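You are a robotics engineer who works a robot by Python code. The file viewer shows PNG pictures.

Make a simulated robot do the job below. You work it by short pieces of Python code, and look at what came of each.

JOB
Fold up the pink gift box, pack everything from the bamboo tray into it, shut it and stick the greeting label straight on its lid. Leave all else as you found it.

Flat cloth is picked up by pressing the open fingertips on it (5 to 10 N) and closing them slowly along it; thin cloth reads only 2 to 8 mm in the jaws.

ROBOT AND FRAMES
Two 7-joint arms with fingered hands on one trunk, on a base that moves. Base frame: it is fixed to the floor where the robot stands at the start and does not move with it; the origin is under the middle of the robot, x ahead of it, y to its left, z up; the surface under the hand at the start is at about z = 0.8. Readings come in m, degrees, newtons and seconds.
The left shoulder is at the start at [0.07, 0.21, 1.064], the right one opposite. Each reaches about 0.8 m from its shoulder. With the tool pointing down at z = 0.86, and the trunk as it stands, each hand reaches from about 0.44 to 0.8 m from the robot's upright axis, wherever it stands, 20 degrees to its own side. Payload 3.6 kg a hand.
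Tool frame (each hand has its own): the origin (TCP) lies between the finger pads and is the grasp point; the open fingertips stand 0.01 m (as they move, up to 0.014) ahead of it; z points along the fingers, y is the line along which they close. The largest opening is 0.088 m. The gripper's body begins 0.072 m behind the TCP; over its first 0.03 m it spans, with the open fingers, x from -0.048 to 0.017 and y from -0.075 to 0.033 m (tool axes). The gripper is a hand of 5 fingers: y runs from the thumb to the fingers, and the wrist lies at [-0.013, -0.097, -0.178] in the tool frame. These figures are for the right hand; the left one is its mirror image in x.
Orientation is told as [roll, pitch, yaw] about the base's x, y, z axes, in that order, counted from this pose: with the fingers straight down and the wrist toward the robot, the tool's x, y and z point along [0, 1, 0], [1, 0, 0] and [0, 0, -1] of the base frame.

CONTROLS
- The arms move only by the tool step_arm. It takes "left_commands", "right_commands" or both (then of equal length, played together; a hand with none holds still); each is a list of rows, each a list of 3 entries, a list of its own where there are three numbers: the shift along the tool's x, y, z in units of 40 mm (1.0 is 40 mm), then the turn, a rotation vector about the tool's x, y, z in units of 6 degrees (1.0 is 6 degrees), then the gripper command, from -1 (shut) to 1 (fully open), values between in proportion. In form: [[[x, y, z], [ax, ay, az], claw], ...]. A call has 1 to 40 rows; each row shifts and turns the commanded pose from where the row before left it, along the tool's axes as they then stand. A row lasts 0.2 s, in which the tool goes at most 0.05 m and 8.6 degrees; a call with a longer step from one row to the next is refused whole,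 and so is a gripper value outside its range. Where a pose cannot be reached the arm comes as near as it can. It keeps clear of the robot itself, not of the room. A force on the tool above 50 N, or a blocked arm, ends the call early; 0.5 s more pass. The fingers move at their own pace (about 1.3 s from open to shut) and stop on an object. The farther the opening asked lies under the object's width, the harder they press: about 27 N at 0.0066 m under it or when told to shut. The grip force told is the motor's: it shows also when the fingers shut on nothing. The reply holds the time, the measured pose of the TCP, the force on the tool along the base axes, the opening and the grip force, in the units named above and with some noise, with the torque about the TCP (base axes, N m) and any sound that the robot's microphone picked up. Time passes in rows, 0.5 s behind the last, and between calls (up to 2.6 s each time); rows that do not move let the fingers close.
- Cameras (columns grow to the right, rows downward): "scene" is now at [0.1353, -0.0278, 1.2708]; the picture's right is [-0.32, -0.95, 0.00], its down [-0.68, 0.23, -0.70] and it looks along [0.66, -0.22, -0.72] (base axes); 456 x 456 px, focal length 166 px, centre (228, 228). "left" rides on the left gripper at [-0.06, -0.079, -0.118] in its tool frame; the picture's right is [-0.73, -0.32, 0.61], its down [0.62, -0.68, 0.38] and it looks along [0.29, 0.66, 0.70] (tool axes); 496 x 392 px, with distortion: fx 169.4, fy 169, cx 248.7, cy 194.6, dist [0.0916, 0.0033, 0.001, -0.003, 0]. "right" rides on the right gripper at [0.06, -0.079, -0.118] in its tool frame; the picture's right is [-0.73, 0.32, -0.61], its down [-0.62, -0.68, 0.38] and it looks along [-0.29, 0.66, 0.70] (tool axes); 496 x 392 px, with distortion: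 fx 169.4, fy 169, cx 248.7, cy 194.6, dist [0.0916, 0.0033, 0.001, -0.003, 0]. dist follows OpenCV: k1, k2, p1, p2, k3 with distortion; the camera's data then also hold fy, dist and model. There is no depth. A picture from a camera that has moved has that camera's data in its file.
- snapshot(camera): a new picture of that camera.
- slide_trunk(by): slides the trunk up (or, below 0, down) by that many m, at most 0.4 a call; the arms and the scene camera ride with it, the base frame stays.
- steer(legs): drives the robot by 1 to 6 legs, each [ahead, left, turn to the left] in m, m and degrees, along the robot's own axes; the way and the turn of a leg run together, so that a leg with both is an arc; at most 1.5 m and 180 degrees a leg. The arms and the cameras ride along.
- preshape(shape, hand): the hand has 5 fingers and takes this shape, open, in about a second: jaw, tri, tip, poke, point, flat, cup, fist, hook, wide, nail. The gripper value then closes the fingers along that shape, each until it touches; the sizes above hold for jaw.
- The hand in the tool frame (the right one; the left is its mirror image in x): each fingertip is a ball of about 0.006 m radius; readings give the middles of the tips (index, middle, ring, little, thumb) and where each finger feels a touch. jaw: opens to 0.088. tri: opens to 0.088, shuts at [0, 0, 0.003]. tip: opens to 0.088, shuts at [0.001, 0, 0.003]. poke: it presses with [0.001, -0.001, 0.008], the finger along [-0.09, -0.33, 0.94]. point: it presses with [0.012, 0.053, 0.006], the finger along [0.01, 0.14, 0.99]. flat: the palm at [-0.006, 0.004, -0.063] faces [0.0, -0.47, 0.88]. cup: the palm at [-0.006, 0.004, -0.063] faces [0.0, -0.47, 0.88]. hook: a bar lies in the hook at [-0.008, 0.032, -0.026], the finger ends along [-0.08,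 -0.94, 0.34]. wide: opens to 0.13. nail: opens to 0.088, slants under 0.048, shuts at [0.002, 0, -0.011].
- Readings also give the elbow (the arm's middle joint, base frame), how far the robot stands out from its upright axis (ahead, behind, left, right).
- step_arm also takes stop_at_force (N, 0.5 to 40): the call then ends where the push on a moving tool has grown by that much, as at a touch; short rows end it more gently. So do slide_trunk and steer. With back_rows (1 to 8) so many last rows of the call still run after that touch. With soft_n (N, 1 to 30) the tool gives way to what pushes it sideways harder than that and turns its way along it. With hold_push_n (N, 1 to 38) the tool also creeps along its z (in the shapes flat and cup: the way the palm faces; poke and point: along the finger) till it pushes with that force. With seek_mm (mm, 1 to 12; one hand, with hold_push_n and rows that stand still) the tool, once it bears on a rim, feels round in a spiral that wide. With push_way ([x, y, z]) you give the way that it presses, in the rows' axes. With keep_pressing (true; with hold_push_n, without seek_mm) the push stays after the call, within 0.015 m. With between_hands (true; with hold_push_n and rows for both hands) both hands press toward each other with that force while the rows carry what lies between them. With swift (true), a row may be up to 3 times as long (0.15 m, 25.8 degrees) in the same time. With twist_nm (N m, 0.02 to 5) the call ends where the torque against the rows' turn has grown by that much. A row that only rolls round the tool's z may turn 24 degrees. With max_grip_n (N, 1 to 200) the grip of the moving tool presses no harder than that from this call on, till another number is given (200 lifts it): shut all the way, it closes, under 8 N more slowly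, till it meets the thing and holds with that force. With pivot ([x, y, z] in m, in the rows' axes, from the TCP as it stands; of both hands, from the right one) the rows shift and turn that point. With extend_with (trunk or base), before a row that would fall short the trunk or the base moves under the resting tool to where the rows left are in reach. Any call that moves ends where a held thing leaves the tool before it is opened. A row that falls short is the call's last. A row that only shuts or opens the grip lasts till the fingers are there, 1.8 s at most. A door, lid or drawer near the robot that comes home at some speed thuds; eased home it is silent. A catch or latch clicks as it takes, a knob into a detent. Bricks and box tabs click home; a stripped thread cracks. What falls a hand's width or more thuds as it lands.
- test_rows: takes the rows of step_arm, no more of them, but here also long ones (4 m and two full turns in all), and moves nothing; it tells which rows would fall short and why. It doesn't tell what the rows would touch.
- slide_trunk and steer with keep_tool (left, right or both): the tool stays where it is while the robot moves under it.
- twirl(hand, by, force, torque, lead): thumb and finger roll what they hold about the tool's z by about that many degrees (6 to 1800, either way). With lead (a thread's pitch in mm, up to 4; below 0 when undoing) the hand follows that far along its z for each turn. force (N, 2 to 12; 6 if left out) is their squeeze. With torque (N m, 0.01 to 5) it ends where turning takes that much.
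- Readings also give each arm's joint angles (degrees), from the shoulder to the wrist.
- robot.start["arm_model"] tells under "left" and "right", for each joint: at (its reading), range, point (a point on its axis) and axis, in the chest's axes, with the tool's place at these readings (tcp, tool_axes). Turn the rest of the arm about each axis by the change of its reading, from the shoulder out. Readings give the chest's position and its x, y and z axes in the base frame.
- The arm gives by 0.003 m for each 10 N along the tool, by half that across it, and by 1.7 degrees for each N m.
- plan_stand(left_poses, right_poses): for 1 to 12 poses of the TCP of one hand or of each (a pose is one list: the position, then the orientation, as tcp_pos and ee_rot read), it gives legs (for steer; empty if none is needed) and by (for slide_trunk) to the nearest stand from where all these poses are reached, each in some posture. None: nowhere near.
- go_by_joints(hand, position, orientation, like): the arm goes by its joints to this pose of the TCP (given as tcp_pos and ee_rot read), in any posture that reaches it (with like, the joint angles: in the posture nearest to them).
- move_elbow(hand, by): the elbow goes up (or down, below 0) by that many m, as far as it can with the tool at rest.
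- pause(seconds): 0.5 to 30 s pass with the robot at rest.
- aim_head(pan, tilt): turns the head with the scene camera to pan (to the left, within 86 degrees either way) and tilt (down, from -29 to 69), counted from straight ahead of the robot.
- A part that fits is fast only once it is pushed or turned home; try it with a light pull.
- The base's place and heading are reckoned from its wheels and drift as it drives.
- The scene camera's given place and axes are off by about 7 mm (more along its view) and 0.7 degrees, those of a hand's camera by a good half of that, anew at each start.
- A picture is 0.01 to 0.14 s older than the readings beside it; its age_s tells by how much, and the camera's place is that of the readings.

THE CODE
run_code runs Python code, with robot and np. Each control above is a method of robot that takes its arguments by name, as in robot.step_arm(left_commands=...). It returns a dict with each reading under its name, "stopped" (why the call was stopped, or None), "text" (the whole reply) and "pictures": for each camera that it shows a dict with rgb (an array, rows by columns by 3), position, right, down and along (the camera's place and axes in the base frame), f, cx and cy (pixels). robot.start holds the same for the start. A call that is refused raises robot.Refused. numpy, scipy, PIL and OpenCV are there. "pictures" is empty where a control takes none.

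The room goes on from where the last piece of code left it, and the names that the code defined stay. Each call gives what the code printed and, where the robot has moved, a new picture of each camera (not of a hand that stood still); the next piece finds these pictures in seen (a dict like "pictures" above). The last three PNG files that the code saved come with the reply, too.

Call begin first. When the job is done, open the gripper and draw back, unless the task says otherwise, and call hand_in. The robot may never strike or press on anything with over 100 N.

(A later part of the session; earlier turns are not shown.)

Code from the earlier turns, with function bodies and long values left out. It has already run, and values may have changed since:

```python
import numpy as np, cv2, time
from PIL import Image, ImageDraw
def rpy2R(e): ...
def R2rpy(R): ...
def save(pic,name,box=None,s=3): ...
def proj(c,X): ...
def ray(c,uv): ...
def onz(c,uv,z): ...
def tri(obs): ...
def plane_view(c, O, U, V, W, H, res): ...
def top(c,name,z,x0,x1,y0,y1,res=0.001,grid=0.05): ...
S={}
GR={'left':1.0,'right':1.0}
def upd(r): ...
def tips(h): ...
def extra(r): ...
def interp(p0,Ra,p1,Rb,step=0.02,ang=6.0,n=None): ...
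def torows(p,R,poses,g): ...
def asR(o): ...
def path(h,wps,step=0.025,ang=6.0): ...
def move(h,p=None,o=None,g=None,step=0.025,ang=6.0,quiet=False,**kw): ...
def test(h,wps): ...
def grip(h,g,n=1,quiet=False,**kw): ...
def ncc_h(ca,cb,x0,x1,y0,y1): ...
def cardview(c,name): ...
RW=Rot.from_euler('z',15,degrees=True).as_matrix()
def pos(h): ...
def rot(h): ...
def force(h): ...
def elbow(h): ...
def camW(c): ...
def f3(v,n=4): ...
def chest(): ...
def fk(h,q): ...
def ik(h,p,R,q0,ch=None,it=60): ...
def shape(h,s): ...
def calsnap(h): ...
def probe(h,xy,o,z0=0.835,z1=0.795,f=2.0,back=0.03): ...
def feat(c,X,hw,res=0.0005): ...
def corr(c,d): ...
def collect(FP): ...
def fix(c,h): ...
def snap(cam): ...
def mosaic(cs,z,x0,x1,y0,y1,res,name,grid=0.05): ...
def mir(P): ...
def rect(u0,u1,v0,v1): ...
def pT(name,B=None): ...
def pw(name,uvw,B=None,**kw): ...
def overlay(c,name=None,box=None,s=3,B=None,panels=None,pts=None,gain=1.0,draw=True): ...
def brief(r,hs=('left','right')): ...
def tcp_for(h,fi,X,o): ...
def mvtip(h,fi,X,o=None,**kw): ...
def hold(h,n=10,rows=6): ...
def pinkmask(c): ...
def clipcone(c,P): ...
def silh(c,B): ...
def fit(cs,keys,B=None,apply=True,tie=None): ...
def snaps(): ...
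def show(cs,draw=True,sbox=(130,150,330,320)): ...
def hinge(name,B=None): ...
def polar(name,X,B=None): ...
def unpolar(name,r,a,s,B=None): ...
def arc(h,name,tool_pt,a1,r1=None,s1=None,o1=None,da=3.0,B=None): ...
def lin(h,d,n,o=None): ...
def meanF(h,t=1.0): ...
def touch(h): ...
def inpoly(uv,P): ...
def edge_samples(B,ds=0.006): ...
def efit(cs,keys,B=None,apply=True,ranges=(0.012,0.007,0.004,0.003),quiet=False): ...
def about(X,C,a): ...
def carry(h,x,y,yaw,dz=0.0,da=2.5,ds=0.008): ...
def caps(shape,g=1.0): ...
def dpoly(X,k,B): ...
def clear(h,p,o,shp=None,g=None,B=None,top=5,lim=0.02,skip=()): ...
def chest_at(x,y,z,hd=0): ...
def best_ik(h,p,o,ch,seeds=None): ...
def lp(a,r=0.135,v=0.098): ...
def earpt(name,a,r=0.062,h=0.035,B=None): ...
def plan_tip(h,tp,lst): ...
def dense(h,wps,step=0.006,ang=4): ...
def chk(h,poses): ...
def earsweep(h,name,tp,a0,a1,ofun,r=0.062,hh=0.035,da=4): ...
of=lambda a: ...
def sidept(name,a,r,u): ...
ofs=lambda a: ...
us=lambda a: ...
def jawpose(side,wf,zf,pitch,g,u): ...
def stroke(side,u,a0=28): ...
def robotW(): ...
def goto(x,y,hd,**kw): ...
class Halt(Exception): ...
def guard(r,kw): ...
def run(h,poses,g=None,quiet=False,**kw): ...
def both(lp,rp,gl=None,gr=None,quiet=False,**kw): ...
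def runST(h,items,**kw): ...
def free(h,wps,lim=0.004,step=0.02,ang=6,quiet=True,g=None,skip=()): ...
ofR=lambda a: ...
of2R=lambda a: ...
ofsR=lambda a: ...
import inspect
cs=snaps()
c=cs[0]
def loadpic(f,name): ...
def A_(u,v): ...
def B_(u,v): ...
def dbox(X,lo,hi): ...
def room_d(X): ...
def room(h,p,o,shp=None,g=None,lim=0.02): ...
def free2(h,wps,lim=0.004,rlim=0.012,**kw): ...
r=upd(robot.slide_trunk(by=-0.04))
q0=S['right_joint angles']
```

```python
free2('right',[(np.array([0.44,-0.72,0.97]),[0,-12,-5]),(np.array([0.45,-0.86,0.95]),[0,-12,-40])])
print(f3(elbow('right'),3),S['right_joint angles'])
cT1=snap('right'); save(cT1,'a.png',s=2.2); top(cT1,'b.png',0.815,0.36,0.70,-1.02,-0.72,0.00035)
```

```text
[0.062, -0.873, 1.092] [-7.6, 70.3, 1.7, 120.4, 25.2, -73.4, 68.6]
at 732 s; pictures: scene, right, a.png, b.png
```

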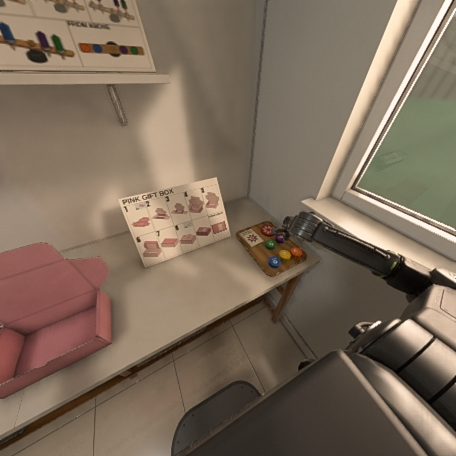

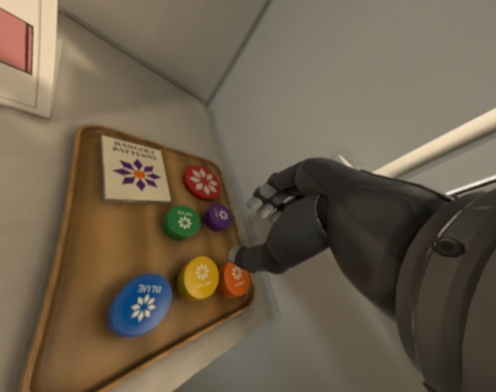

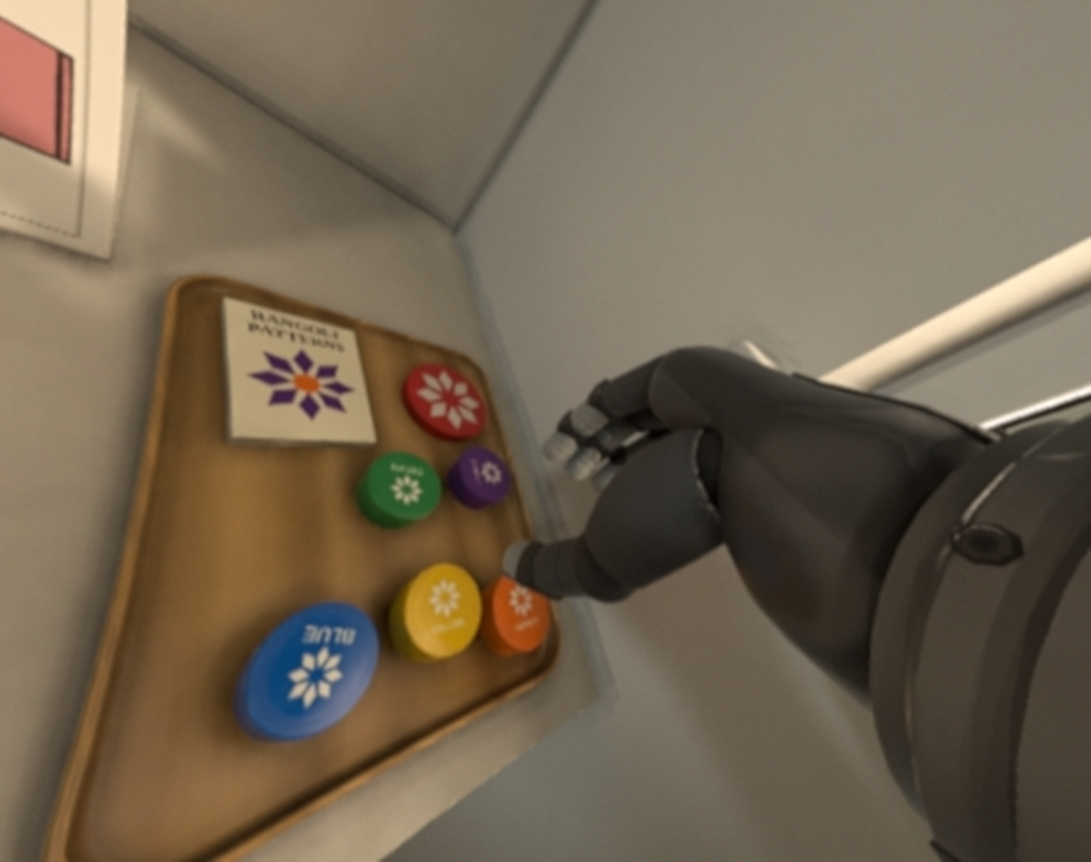

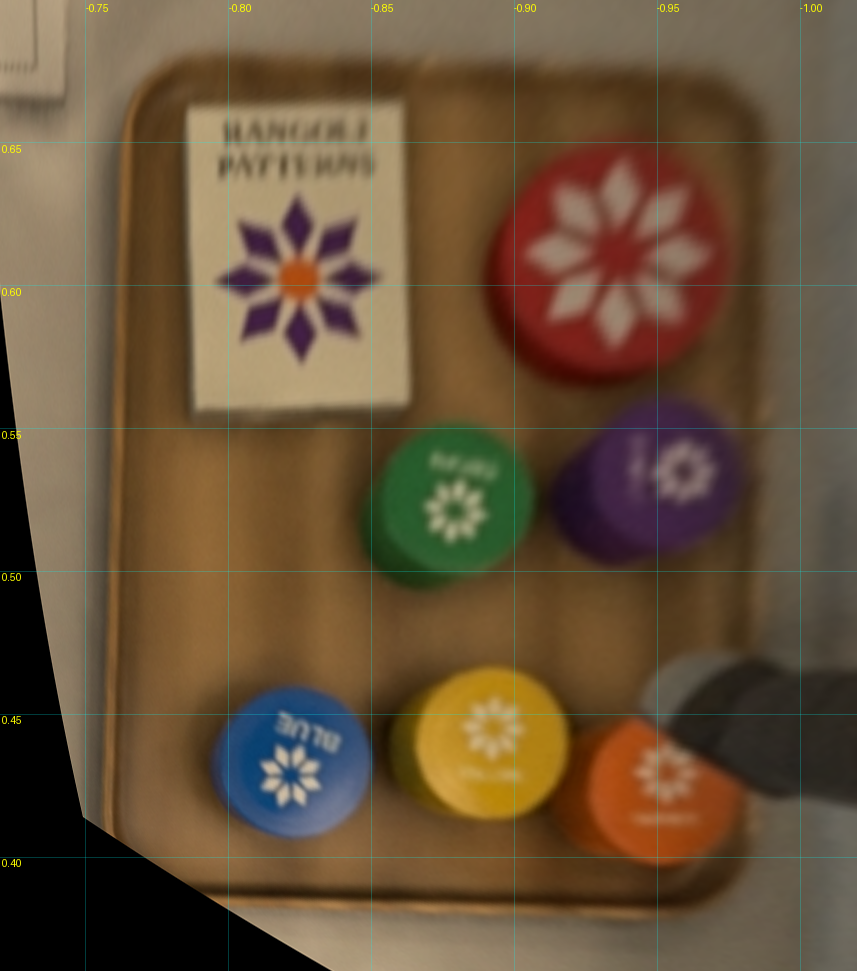

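```python
free2('right',[(np.array([0.57,-0.91,0.92]),[0,-12,-35])])
print(f3(elbow('right'),3),S['right_joint angles'])
cT2=snap('right'); save(cT2,'a.png',s=2.2)
free2('right',[(np.array([0.47,-0.82,0.92]),[0,-20,-45]),(np.array([0.45,-0.78,0.89]),[0,-25,-55])])
print(f3(elbow('right'),3),S['right_joint angles'])
cT3=snap('right'); save(cT3,'b.png',s=2.2)
```

```text
[0.163, -0.836, 1.044] [27.5, 53.8, -19.5, 85.8, 24.5, -61.2, 44.1]
[0.076, -0.643, 0.892] [-3.5, 10.1, 2.9, 122.4, -35.5, -76.7, 46.7]
at 737 s; pictures: scene, right, a.png, b.png
```

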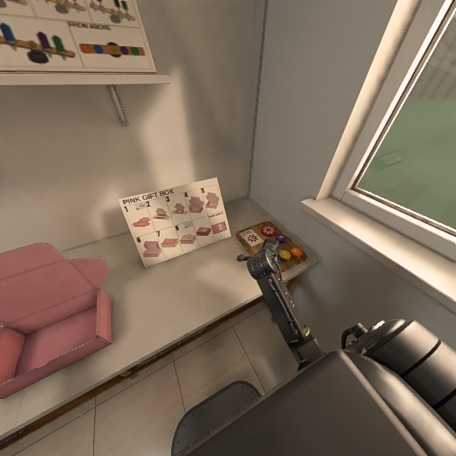

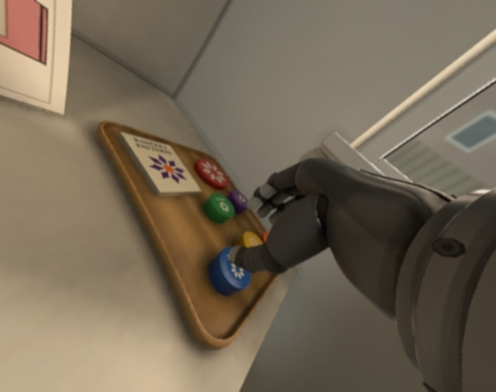

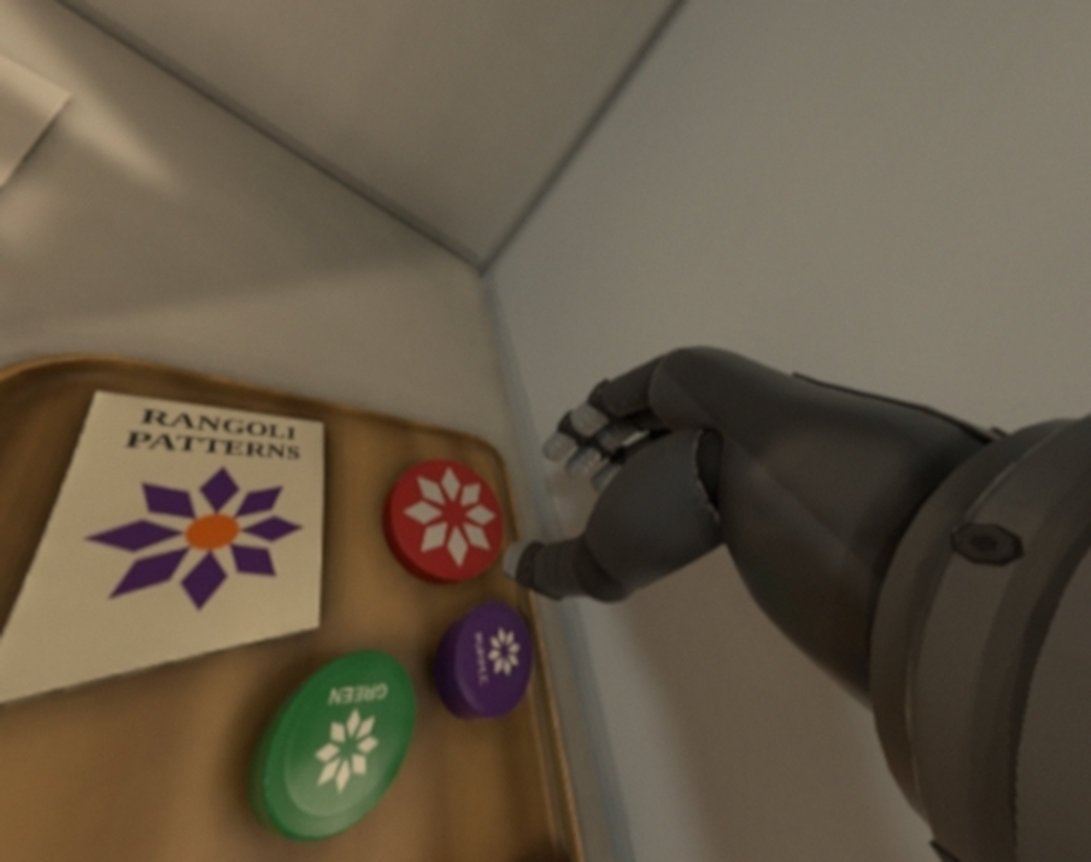

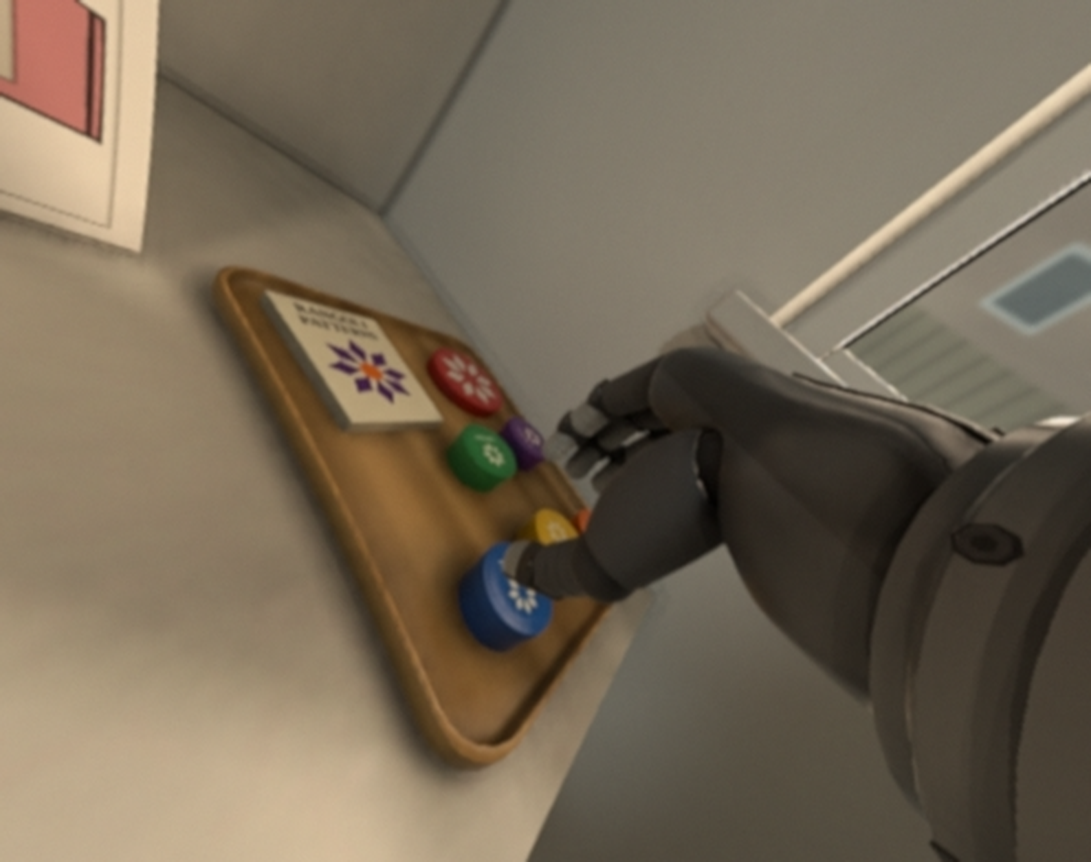

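```python
def P_(c,u,v): return (c,np.array([u,v])/2.2)
for n,obs in [('book c',[P_(cT1,306,384),P_(cT2,212,532),P_(cT3,371,371)]),
 ('book FL',[P_(cT1,232,439),P_(cT3,350,424)]),('book FR',[P_(cT1,375,441),P_(cT2,320,625),P_(cT3,441,419)]),('book BL',[P_(cT1,224,297),P_(cT2,97,391),P_(cT3,266,290)]),('book BR',[P_(cT1,356,331),P_(cT2,323,421),P_(cT3,376,321)]),
 ('red',[P_(cT1,449,400),P_(cT2,453,514),P_(cT3,469,379)]),('green',[P_(cT1,406,489),P_(cT2,347,749),P_(cT3,493,455)]),('purple',[P_(cT1,491,472),P_(cT2,504,651),P_(cT3,534,438)]),('blue',[P_(cT1,316,676),P_(cT3,524,595)]),('yellow',[P_(cT1,445,598),P_(cT3,556,532)])]:
    X,e=tri(obs); print(n,f3(X),[x.tolist() for x in e])
top(cT1,'a.png',0.829,0.36,0.70,-1.02,-0.72,0.00035,grid=0.02)
top(cT2,'b.png',0.814,0.46,0.70,-1.02,-0.72,0.0003,grid=0.02)
save(cT3,'c.png',box=(90,110,290,360),s=4)
```

```text
book c [0.6026, -0.8246, 0.8139] [[0.2, 0.1], [-0.4, -0.3], [0.1, 0.0]]
book FL [0.5579, -0.7888, 0.8116] [[0.0, -0.1], [0.0, 0.1]]
book FR [0.5611, -0.864, 0.8123] [[0.3, 0.4], [-1.2, -1.4], [0.6, 0.2]]
book BL [0.6627, -0.7858, 0.8143] [[0.4, 0.4], [-0.4, -0.1], [-0.2, -0.3]]
book BR [0.6654, -0.8622, 0.8142] [[-0.3, 0.3], [0.7, 0.5], [-0.2, -0.7]]
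red [0.6109, -0.936, 0.8136] [[0.2, 0.0], [-0.5, -0.3], [0.2, 0.1]]
green [0.5154, -0.8718, 0.827] [[0.1, 0.7], [-0.5, -0.8], [0.2, -0.4]]
purple [0.5282, -0.948, 0.8272] [[0.3, 0.7], [-0.3, 0.1], [-0.3, -0.7]]
blue [0.4273, -0.8173, 0.8275] [[-0.1, 0.8], [-0.3, -0.6]]
yellow [0.4445, -0.8862, 0.8251] [[0.0, -0.4], [0.1, 0.3]]
at 737 s; pictures: a.png, b.png, c.png
```

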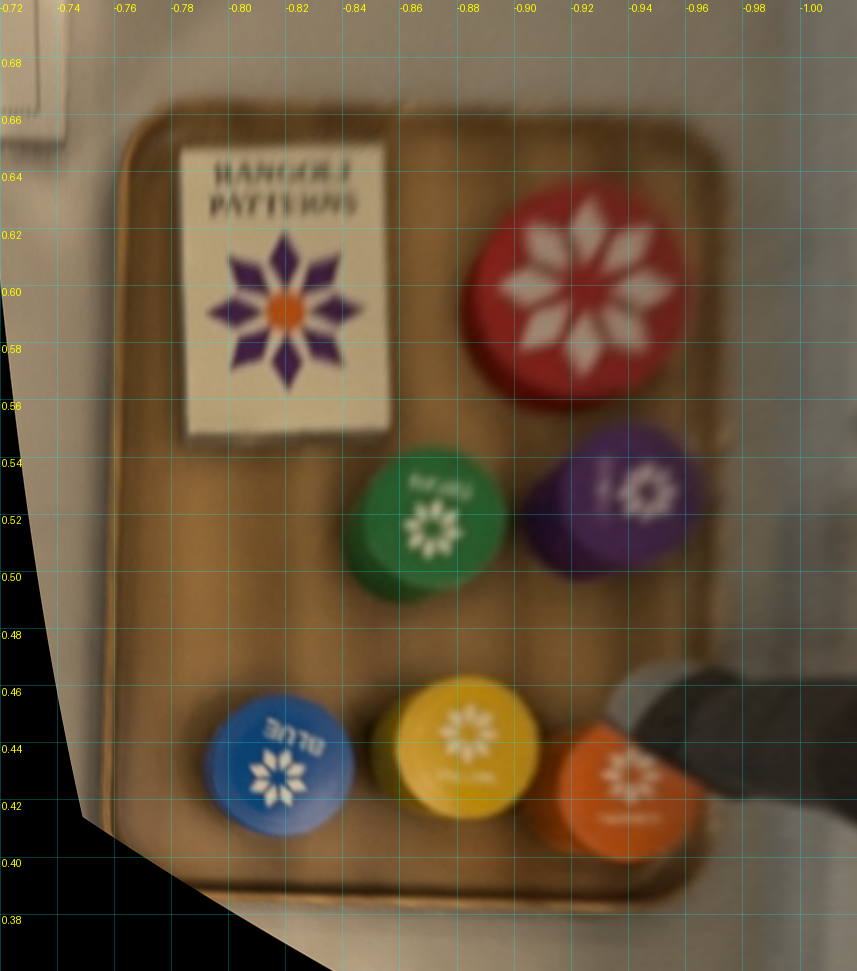

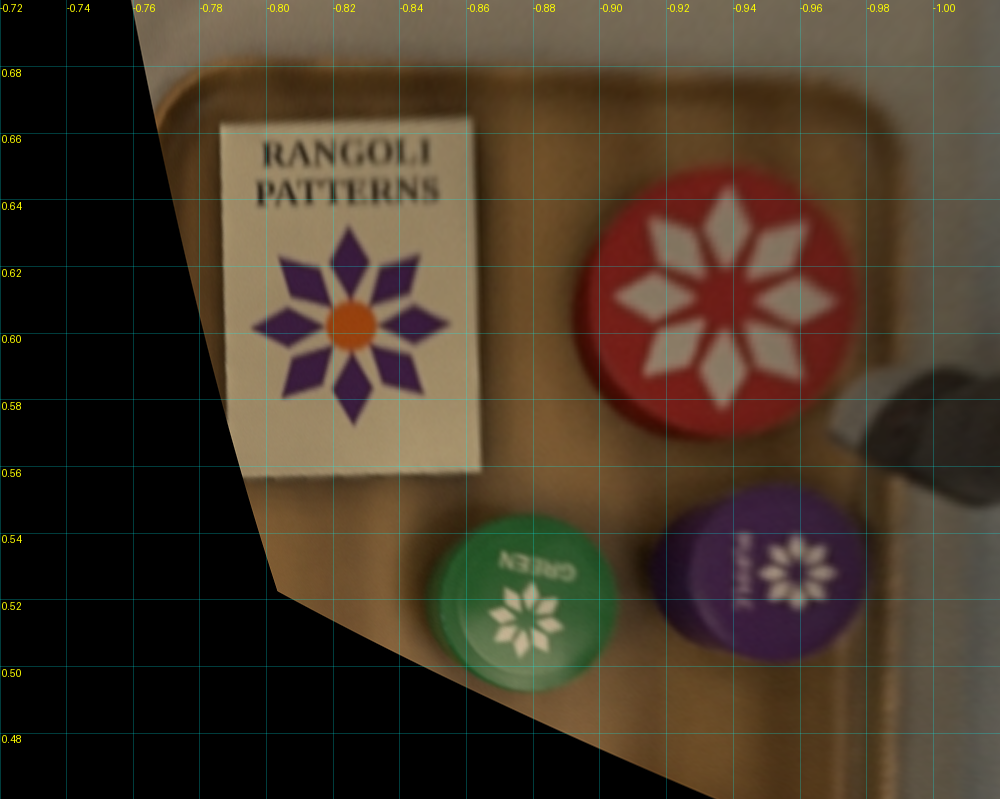

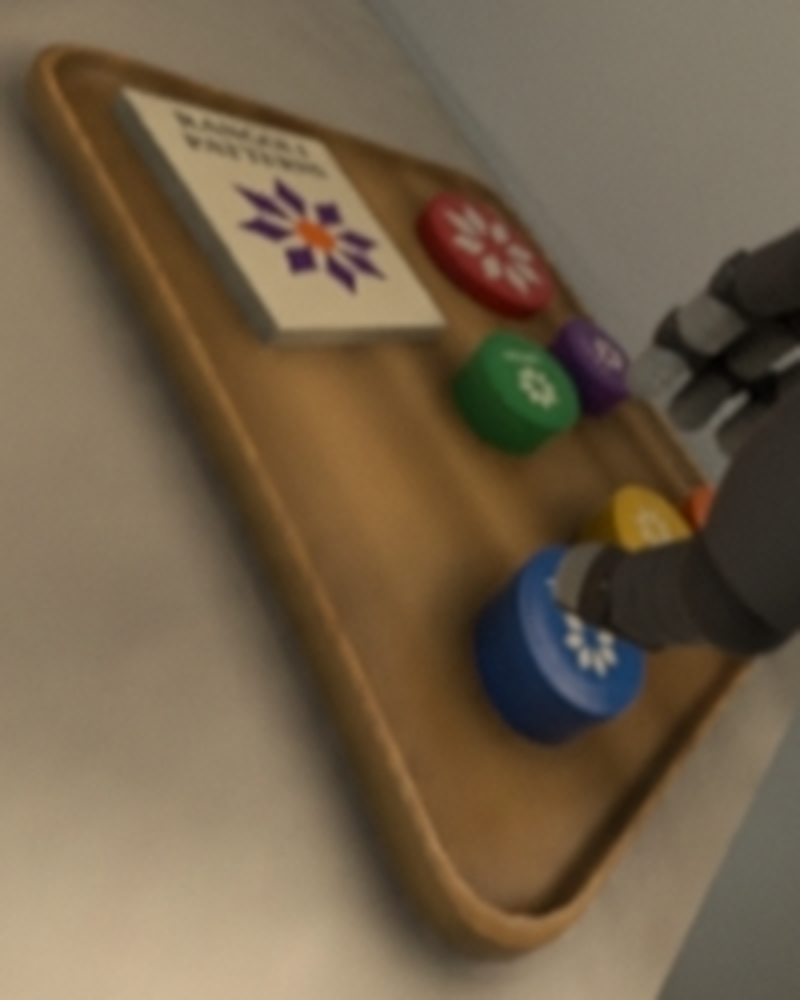

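```python
free2('right',[(np.array([0.44,-0.79,0.93]),[0,-10,-30])])
r=shape('right','tri'); print(S['right_fingertips'],S['right_finger_gap'])
for g in (0.45,0.1):
    grip('right',g,4,quiet=True); print(g,S['right_fingertips'],S['right_finger_gap'])
c=snap('right'); save(c,'a.png',s=2.2)
for z in (0.812,0.818):
    ims=[np.array(top(cc,None,z,0.36,0.56,-1.0,-0.73,0.0005,grid=0.02)) for cc in (cT1,cT3,c)]
    Image.fromarray(np.hstack(ims)).save('b.png' if z<0.815 else 'c.png')
```

```text
Traceback (most recent call last):
  File "code106", line 1, in <module>
    free2('right',[(np.array([0.44,-0.79,0.93]),[0,-10,-30])])
    ~~~~~^^^^^^^^^^^^^^^^^^^^^^^^^^^^^^^^^^^^^^^^^^^^^^^^^^^^^
  File "code101", line 22, in free2
    return free(h,wps,lim,**kw)
  File "code66", line 7, in free
    if not t.startswith('every'): raise Halt(t[:400])
                                  ^^^^^^^^^^^^^^^^^^^
Halt: right hand would fall short: row 3 (row 3: the arm would meet the robot's body; short by 0.01 m and 7.0 degrees; another posture of the arm reaches the last pose; with extend_with the robot looks for a place from which the rows are in reach)
right fingertips at the last pose, as now bent (base frame): [[0.243, -0.892, 0.934], [0.233, -0.902, 0.934], [0.222, -0.911, 0.937], [0.213, -0.921, 0.947],
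at 737 s; pictures: scene
```

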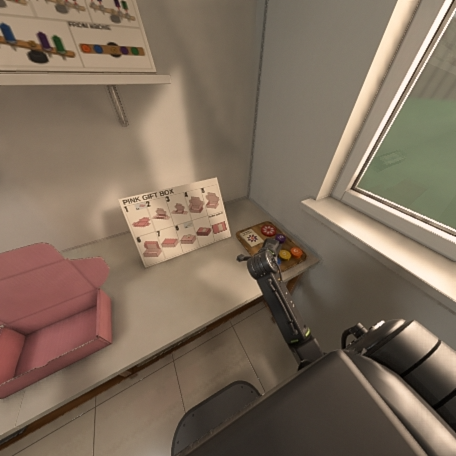

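```python
goto(-0.04,-0.35,-4.6,keep_tool='right')
r=upd(robot.move_elbow(hand='right',by=0.10)); print(r['stopped'],f3(elbow('right'),3),S['right_joint angles'])
free2('right',[(np.array([0.44,-0.79,0.93]),[0,-10,-30])])
print(f3(elbow('right'),3),S['right_joint angles'])
r=shape('right','tri'); print(S['right_fingertips'],S['right_finger_gap'])
for g in (0.45,0.1):
    grip('right',g,4,quiet=True); print(g,S['right_fingertips'],S['right_finger_gap'])
c=snap('right'); save(c,'a.png',s=2.2)
for z in (0.812,0.818):
    ims=[np.array(top(cc,None,z,0.36,0.56,-1.0,-0.73,0.0005,grid=0.02)) for cc in (cT1,cT3,c)]
    Image.fromarray(np.hstack(ims)).save('b.png' if z<0.815 else 'c.png')
```

```text
robot [-0.044, -0.355, -4.6] None chest [-0.039, -0.354, 1.198]
None [0.068, -0.688, 0.92] [7.7, 22.4, -6.5, 109.7, -29.1, -80.8, 57.4]
[0.054, -0.775, 0.975] [8.3, 40.8, 1.5, 114.9, 16.3, -80.2, 37.1]
[[0.0071, 0.0477, 0.003], [-0.0069, 0.0492, 0.0034], [-0.0216, -0.0066, -0.0425], [-0.0316, -0.0073, -0.0469], [0.0006, -0.0486, 0.0018]] 0.0857
0.45 [[0.0072, 0.0375, 0.0044], [-0.0067, 0.0367, 0.0026], [-0.021, -0.0056, -0.0472], [-0.0316, -0.0072, -0.0526], [0.0005, -0.0388, 0.0011]] 0.0631
0.1 [[0.0071, 0.0296, 0.0039], [-0.0068, 0.0299, 0.0032], [-0.021, -0.0054, -0.0465], [-0.0294, -0.0065, -0.0516], [0.0001, -0.0308, 0.0017]] 0.0477
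at 746 s; pictures: scene, right, left, a.png, b.png, c.png
```

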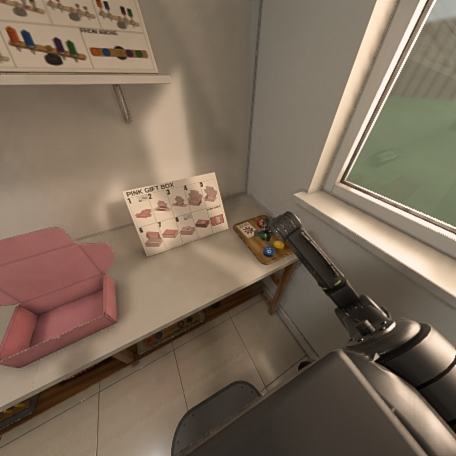

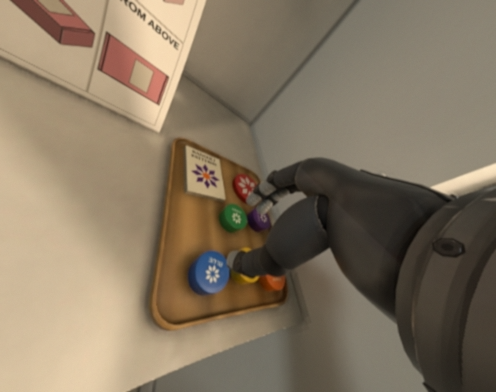

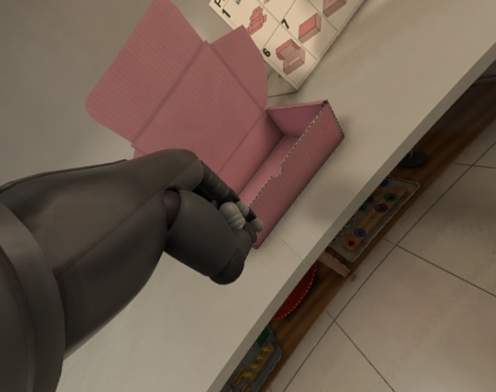

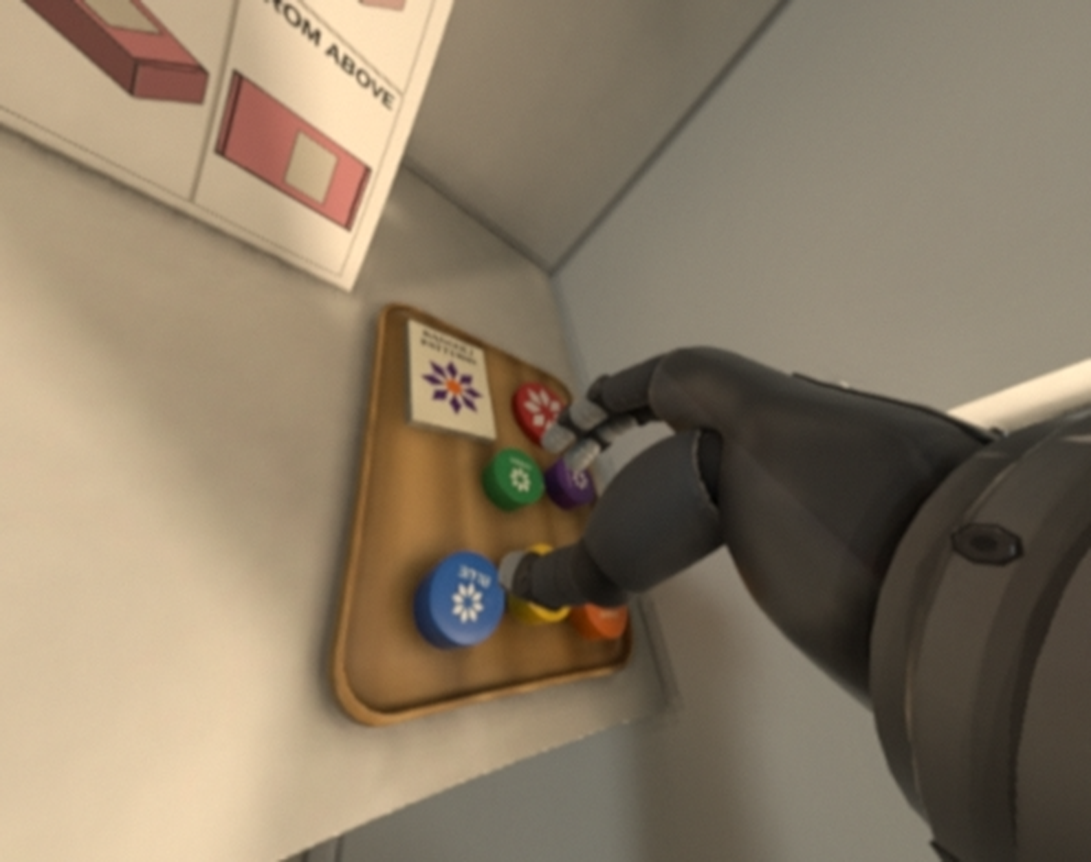

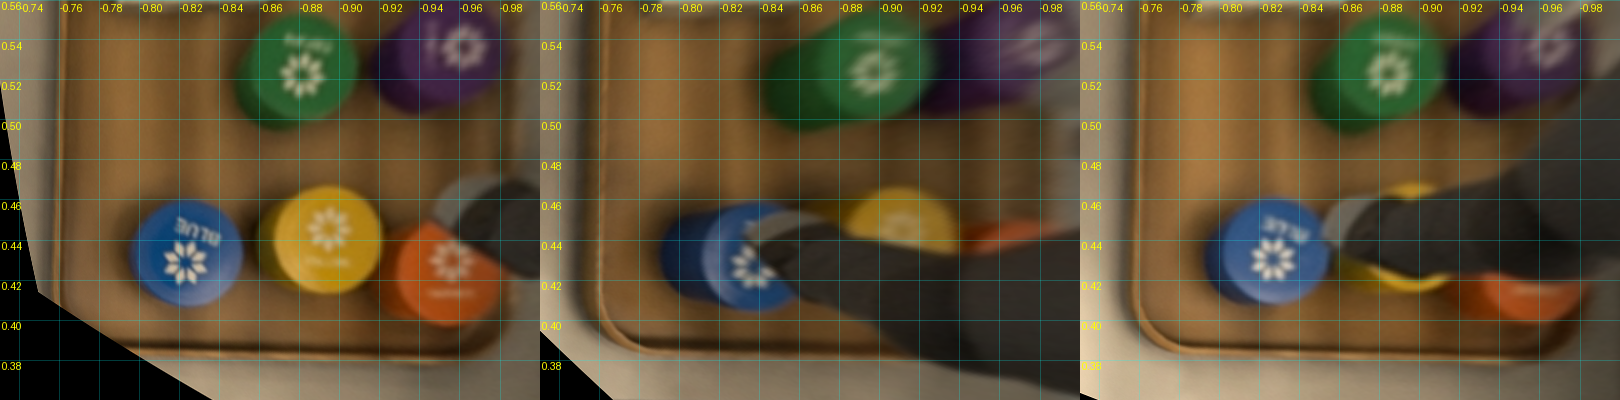

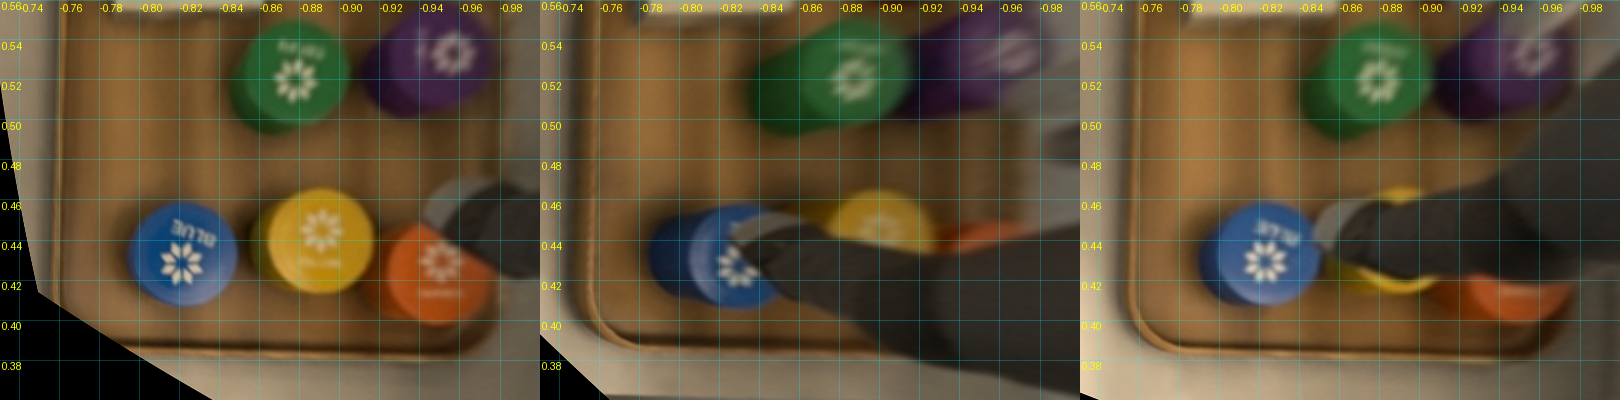

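```python
HUE={'blue':(106,12),'green':(66,16),'yellow':(22,4),'orange':(10,4),'purple':(142,20),'red':(1,5)}
TIN={'blue':[0.4323,-0.8184],'yellow':[0.439,-0.885],'orange':[0.4235,-0.942],'green':[0.520,-0.873],'purple':[0.529,-0.943],'red':[0.611,-0.936]}
def cmask(c,n):
    hsv=cv2.cvtColor(cv2.GaussianBlur(c['rgb'],(0,0),0.6),cv2.COLOR_RGB2HSV).astype(int); h0,dh=HUE[n]
    d=np.abs((hsv[...,0]-h0+90)%180-90); smin={'yellow':205,'orange':195,'red':170}.get(n,70)
    return ((d<=dh)&(hsv[...,1]>smin)&(hsv[...,2]>22)).astype(np.uint8)
def cylpts(xy,r,z0,z1,n=40):
    a=np.linspace(0,2*np.pi,n,endpoint=False); C=np.c_[xy[0]+r*np.cos(a),xy[1]+r*np.sin(a)]
    return np.r_[np.c_[C,np.full(n,z0)],np.c_[C,np.full(n,z1)]]
def findtin(c,n,xy0=None,r=0.025,z0=0.804,z1=0.8265,rng=0.016):
    xy0=np.array(xy0 if xy0 is not None else TIN[n]); m=cmask(c,n)
    big=np.zeros_like(m); cv2.fillConvexPoly(big,cv2.convexHull(np.round(proj(c,cylpts(xy0,r+rng,z0,z1))).astype(np.int32)),1); m=m*big
    m=cv2.morphologyEx(m,cv2.MORPH_OPEN,np.ones((2,2)))
    cn,_=cv2.findContours(m,cv2.RETR_EXTERNAL,cv2.CHAIN_APPROX_NONE); m2=np.zeros_like(m); cv2.drawContours(m2,cn,-1,1,-1)
    def sc(xy):
        s=np.zeros((m.shape[0]*2,m.shape[1]*2),np.uint8); cv2.fillConvexPoly(s,cv2.convexHull(np.round((proj(c,cylpts(xy,r,z0,z1))*2-0.5)*16).astype(np.int32)),255,8,4)
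        s=cv2.resize(s,m.shape[::-1],interpolation=cv2.INTER_AREA)/255; return (s*m2).sum()-0.25*(s*(1-m2)).sum()
    xy=xy0.copy(); f=sc(xy)
    for st in (0.004,0.002,0.001,0.0005):
        for rep in range(8):
            cand=[xy+st*np.array(d) for d in ((1,0),(-1,0),(0,1),(0,-1),(1,1),(1,-1),(-1,1),(-1,-1))]; v=[sc(k) for k in cand]
            if max(v)>f: f=max(v); xy=cand[int(np.argmax(v))]
            else: break
    return xy
def drawtins(c,name,items,s=2.2,box=None):
    im=overlay(c,None,box,s,draw=False,pts=tips('right')[[0,1,4]]); d=ImageDraw.Draw(im); o=np.array((box or (0,0))[:2])
    for xy,r,z in items:
        uv=(proj(c,cylpts(xy,r,z,z)[:40])-o)*s; d.line([tuple(p) for p in np.r_[uv,uv[:1]]],fill=(0,255,255))
    im.save(name)
for n in TIN:
    kw=dict(r=0.04,z1=0.8135) if n=='red' else {}
    print(n,TIN[n],f3(findtin(cT1,n,**kw)),f3(findtin(c,n,**kw)))
grip('right',0.55,3,quiet=True)
r=upd(robot.slide_trunk(by=0.06,keep_tool='right'))
free2('right',[(np.array([*TIN['blue'],0.865]),[0,0,-10])])
print(f3(elbow('right'),3),S['right_joint angles'])
c=snap('right'); xy=findtin(c,'blue'); print(xy); drawtins(c,'a.png',[(xy,0.025,0.8265)])
```

```text
blue [0.4323, -0.8184] [0.4323, -0.8229] [0.4343, -0.8224]
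yellow [0.439, -0.885] [0.437, -0.8865] [0.435, -0.889]
orange [0.4235, -0.942] [0.4205, -0.9435] [0.413, -0.947]
green [0.52, -0.873] [0.522, -0.879] [0.523, -0.88]
purple [0.529, -0.943] [0.5295, -0.948] [0.531, -0.951]
red [0.611, -0.936] [0.61, -0.9395] [0.609, -0.94]
[0.044, -0.793, 1.046] [5.5, 46.5, -4.8, 92.1, 39.7, -57.2, 12.2]
[ 0.4333 -0.8219]
at 750 s; pictures: scene, right, left, a.png
```

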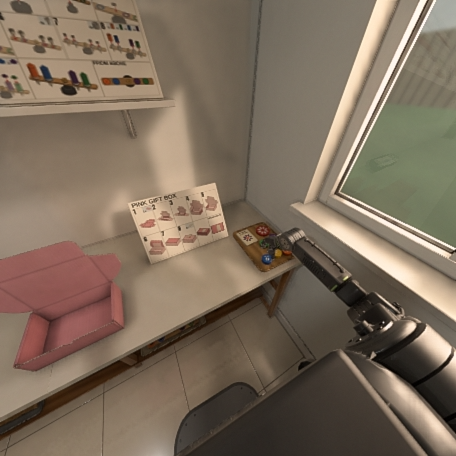

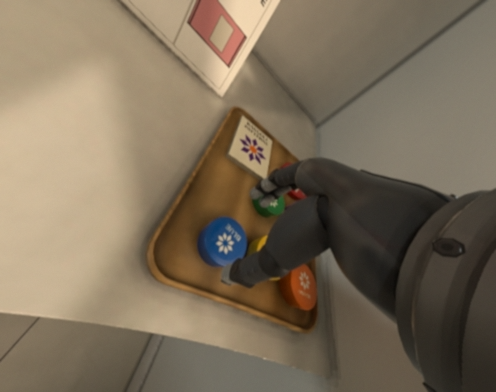

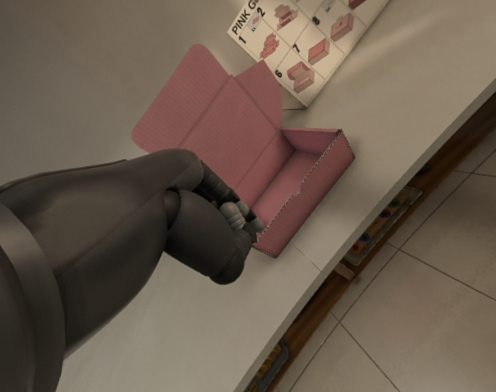

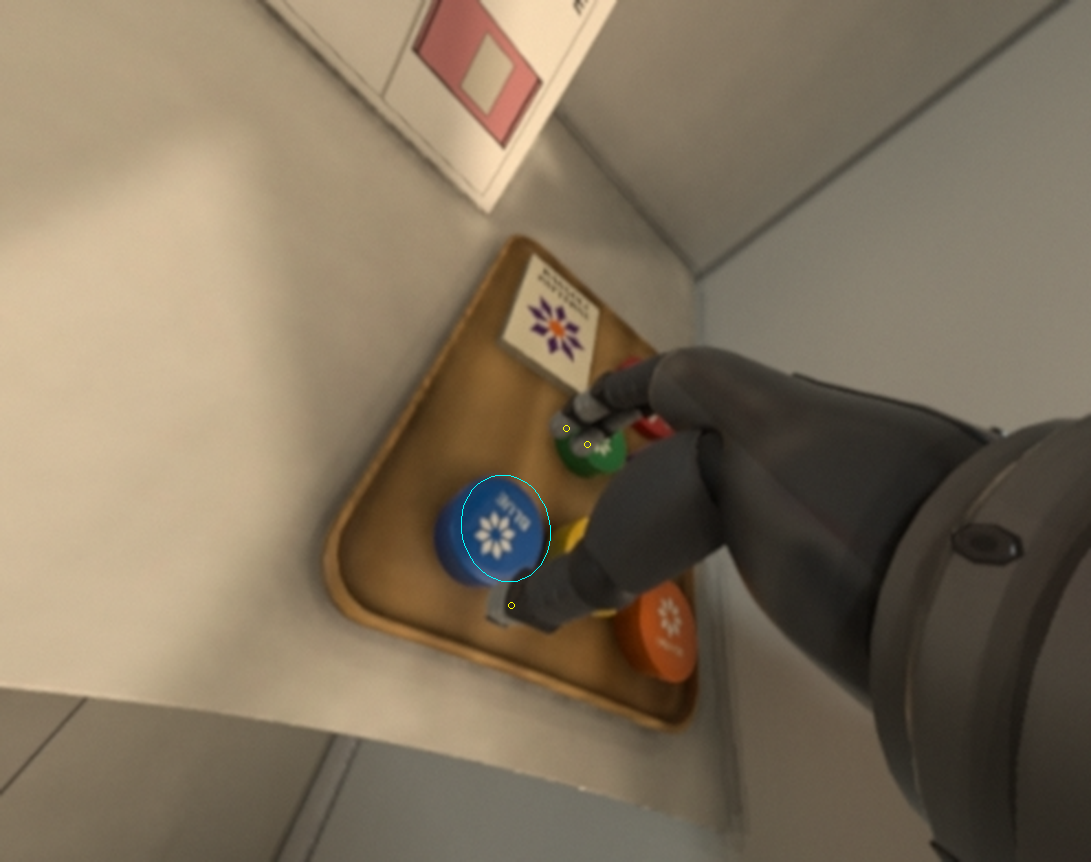

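```python
def pick(xy,o,z=0.820,N=8,gshut=-1,zup=0.90):
    move('right',np.array([xy[0],xy[1],pos('right')[2]]),o,step=0.006,quiet=True)
    r=move('right',np.array([xy[0],xy[1],z]),o,step=0.005,stop_at_force=3,quiet=True)
    print('down',f3(pos('right')),r['stopped'],touch('right'))
    if r['stopped']: raise Halt('contact on the way down')
    r=grip('right',gshut,4,quiet=True,max_grip_n=N); print('gap',S['right_finger_gap'],'gf',S['right_grip_force'],touch('right'),f3(meanF('right'),2))
    r=move('right',pos('right')+[0,0,0.015],None,step=0.004,quiet=True)
    r=move('right',np.array([xy[0],xy[1],zup]),None,step=0.012,quiet=True)
    r=upd(robot.pause(seconds=1)); print('up gap',S['right_finger_gap'],'gf',S['right_grip_force'],touch('right'),f3(meanF('right'),2))
pick([0.4325,-0.8190],[0,0,-10])
c=snap('right'); save(c,'a.png',s=2.2)
```

```text
down [0.4302, -0.8198, 0.8208] None ['right_touch: [-, -, -, -, [-0.0014, -0.0459, 0.0064]]']
gap 0.0416 gf 8.5 ['right_touch: [[0.0055, 0.0222, 0.0031], [-0.0053, 0.0215, 0.0026], -, -, [-0.0001, -0.025, 0.0021]]'] [-0.14, 0.22, 0.17]
up gap 0.0417 gf 8.0 ['right_touch: [[0.0052, 0.0221, 0.0017], [-0.0061, 0.022, 0.0018], -, -, [0.001, -0.0254, 0.0018]]'] [-0.23, -0.2, -0.51]
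at 761 s; pictures: scene, right, a.png
```

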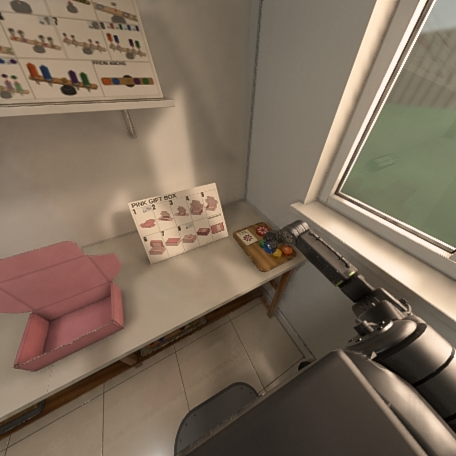

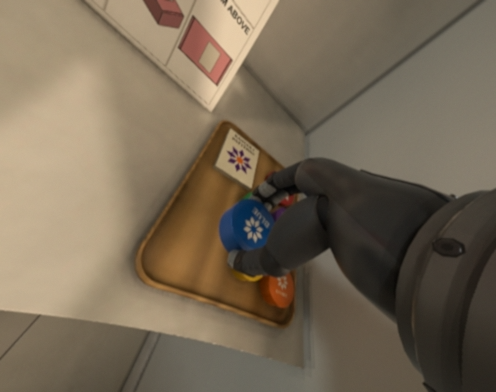

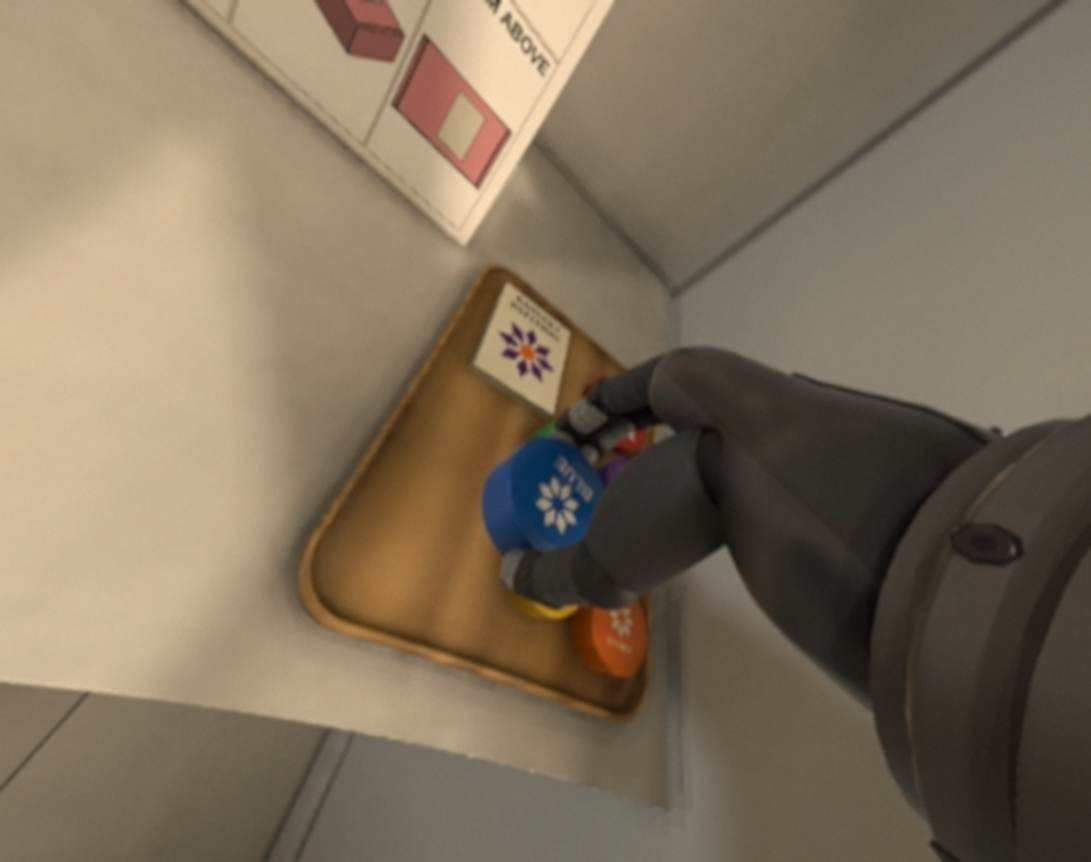

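```python
def to_box():
    x0,y0,_=robotW()
    free2('right',[(np.array([pos('right')[0],pos('right')[1],0.94]),None),(np.array([0.47,y0-0.26,0.94]),[0,0,5])])
    goto(-0.04,0.04,-4.6); upd(robot.aim_head(pan=-8,tilt=50))
    cs=snaps(); efit(cs,['x','y','yaw']); return cs
def to_tray():
    x0,y0,_=robotW()
    free2('right',[(np.array([pos('right')[0],pos('right')[1],0.93]),None),(np.array([0.47,y0-0.26,0.94]),[0,0,5])])
    goto(-0.04,-0.355,-4.6); upd(robot.aim_head(pan=-35,tilt=45))
cs=to_box(); show(cs,sbox=(130,150,330,320))
```

```text
robot [-0.039, 0.049, -4.6] None chest [-0.037, 0.051, 1.258]
efit x=0.5283 y=-0.0610 yaw=-0.6(0.1) n 814 med 0.56
at 769 s; pictures: scene, right, left, s.png, l.png, r.png
```

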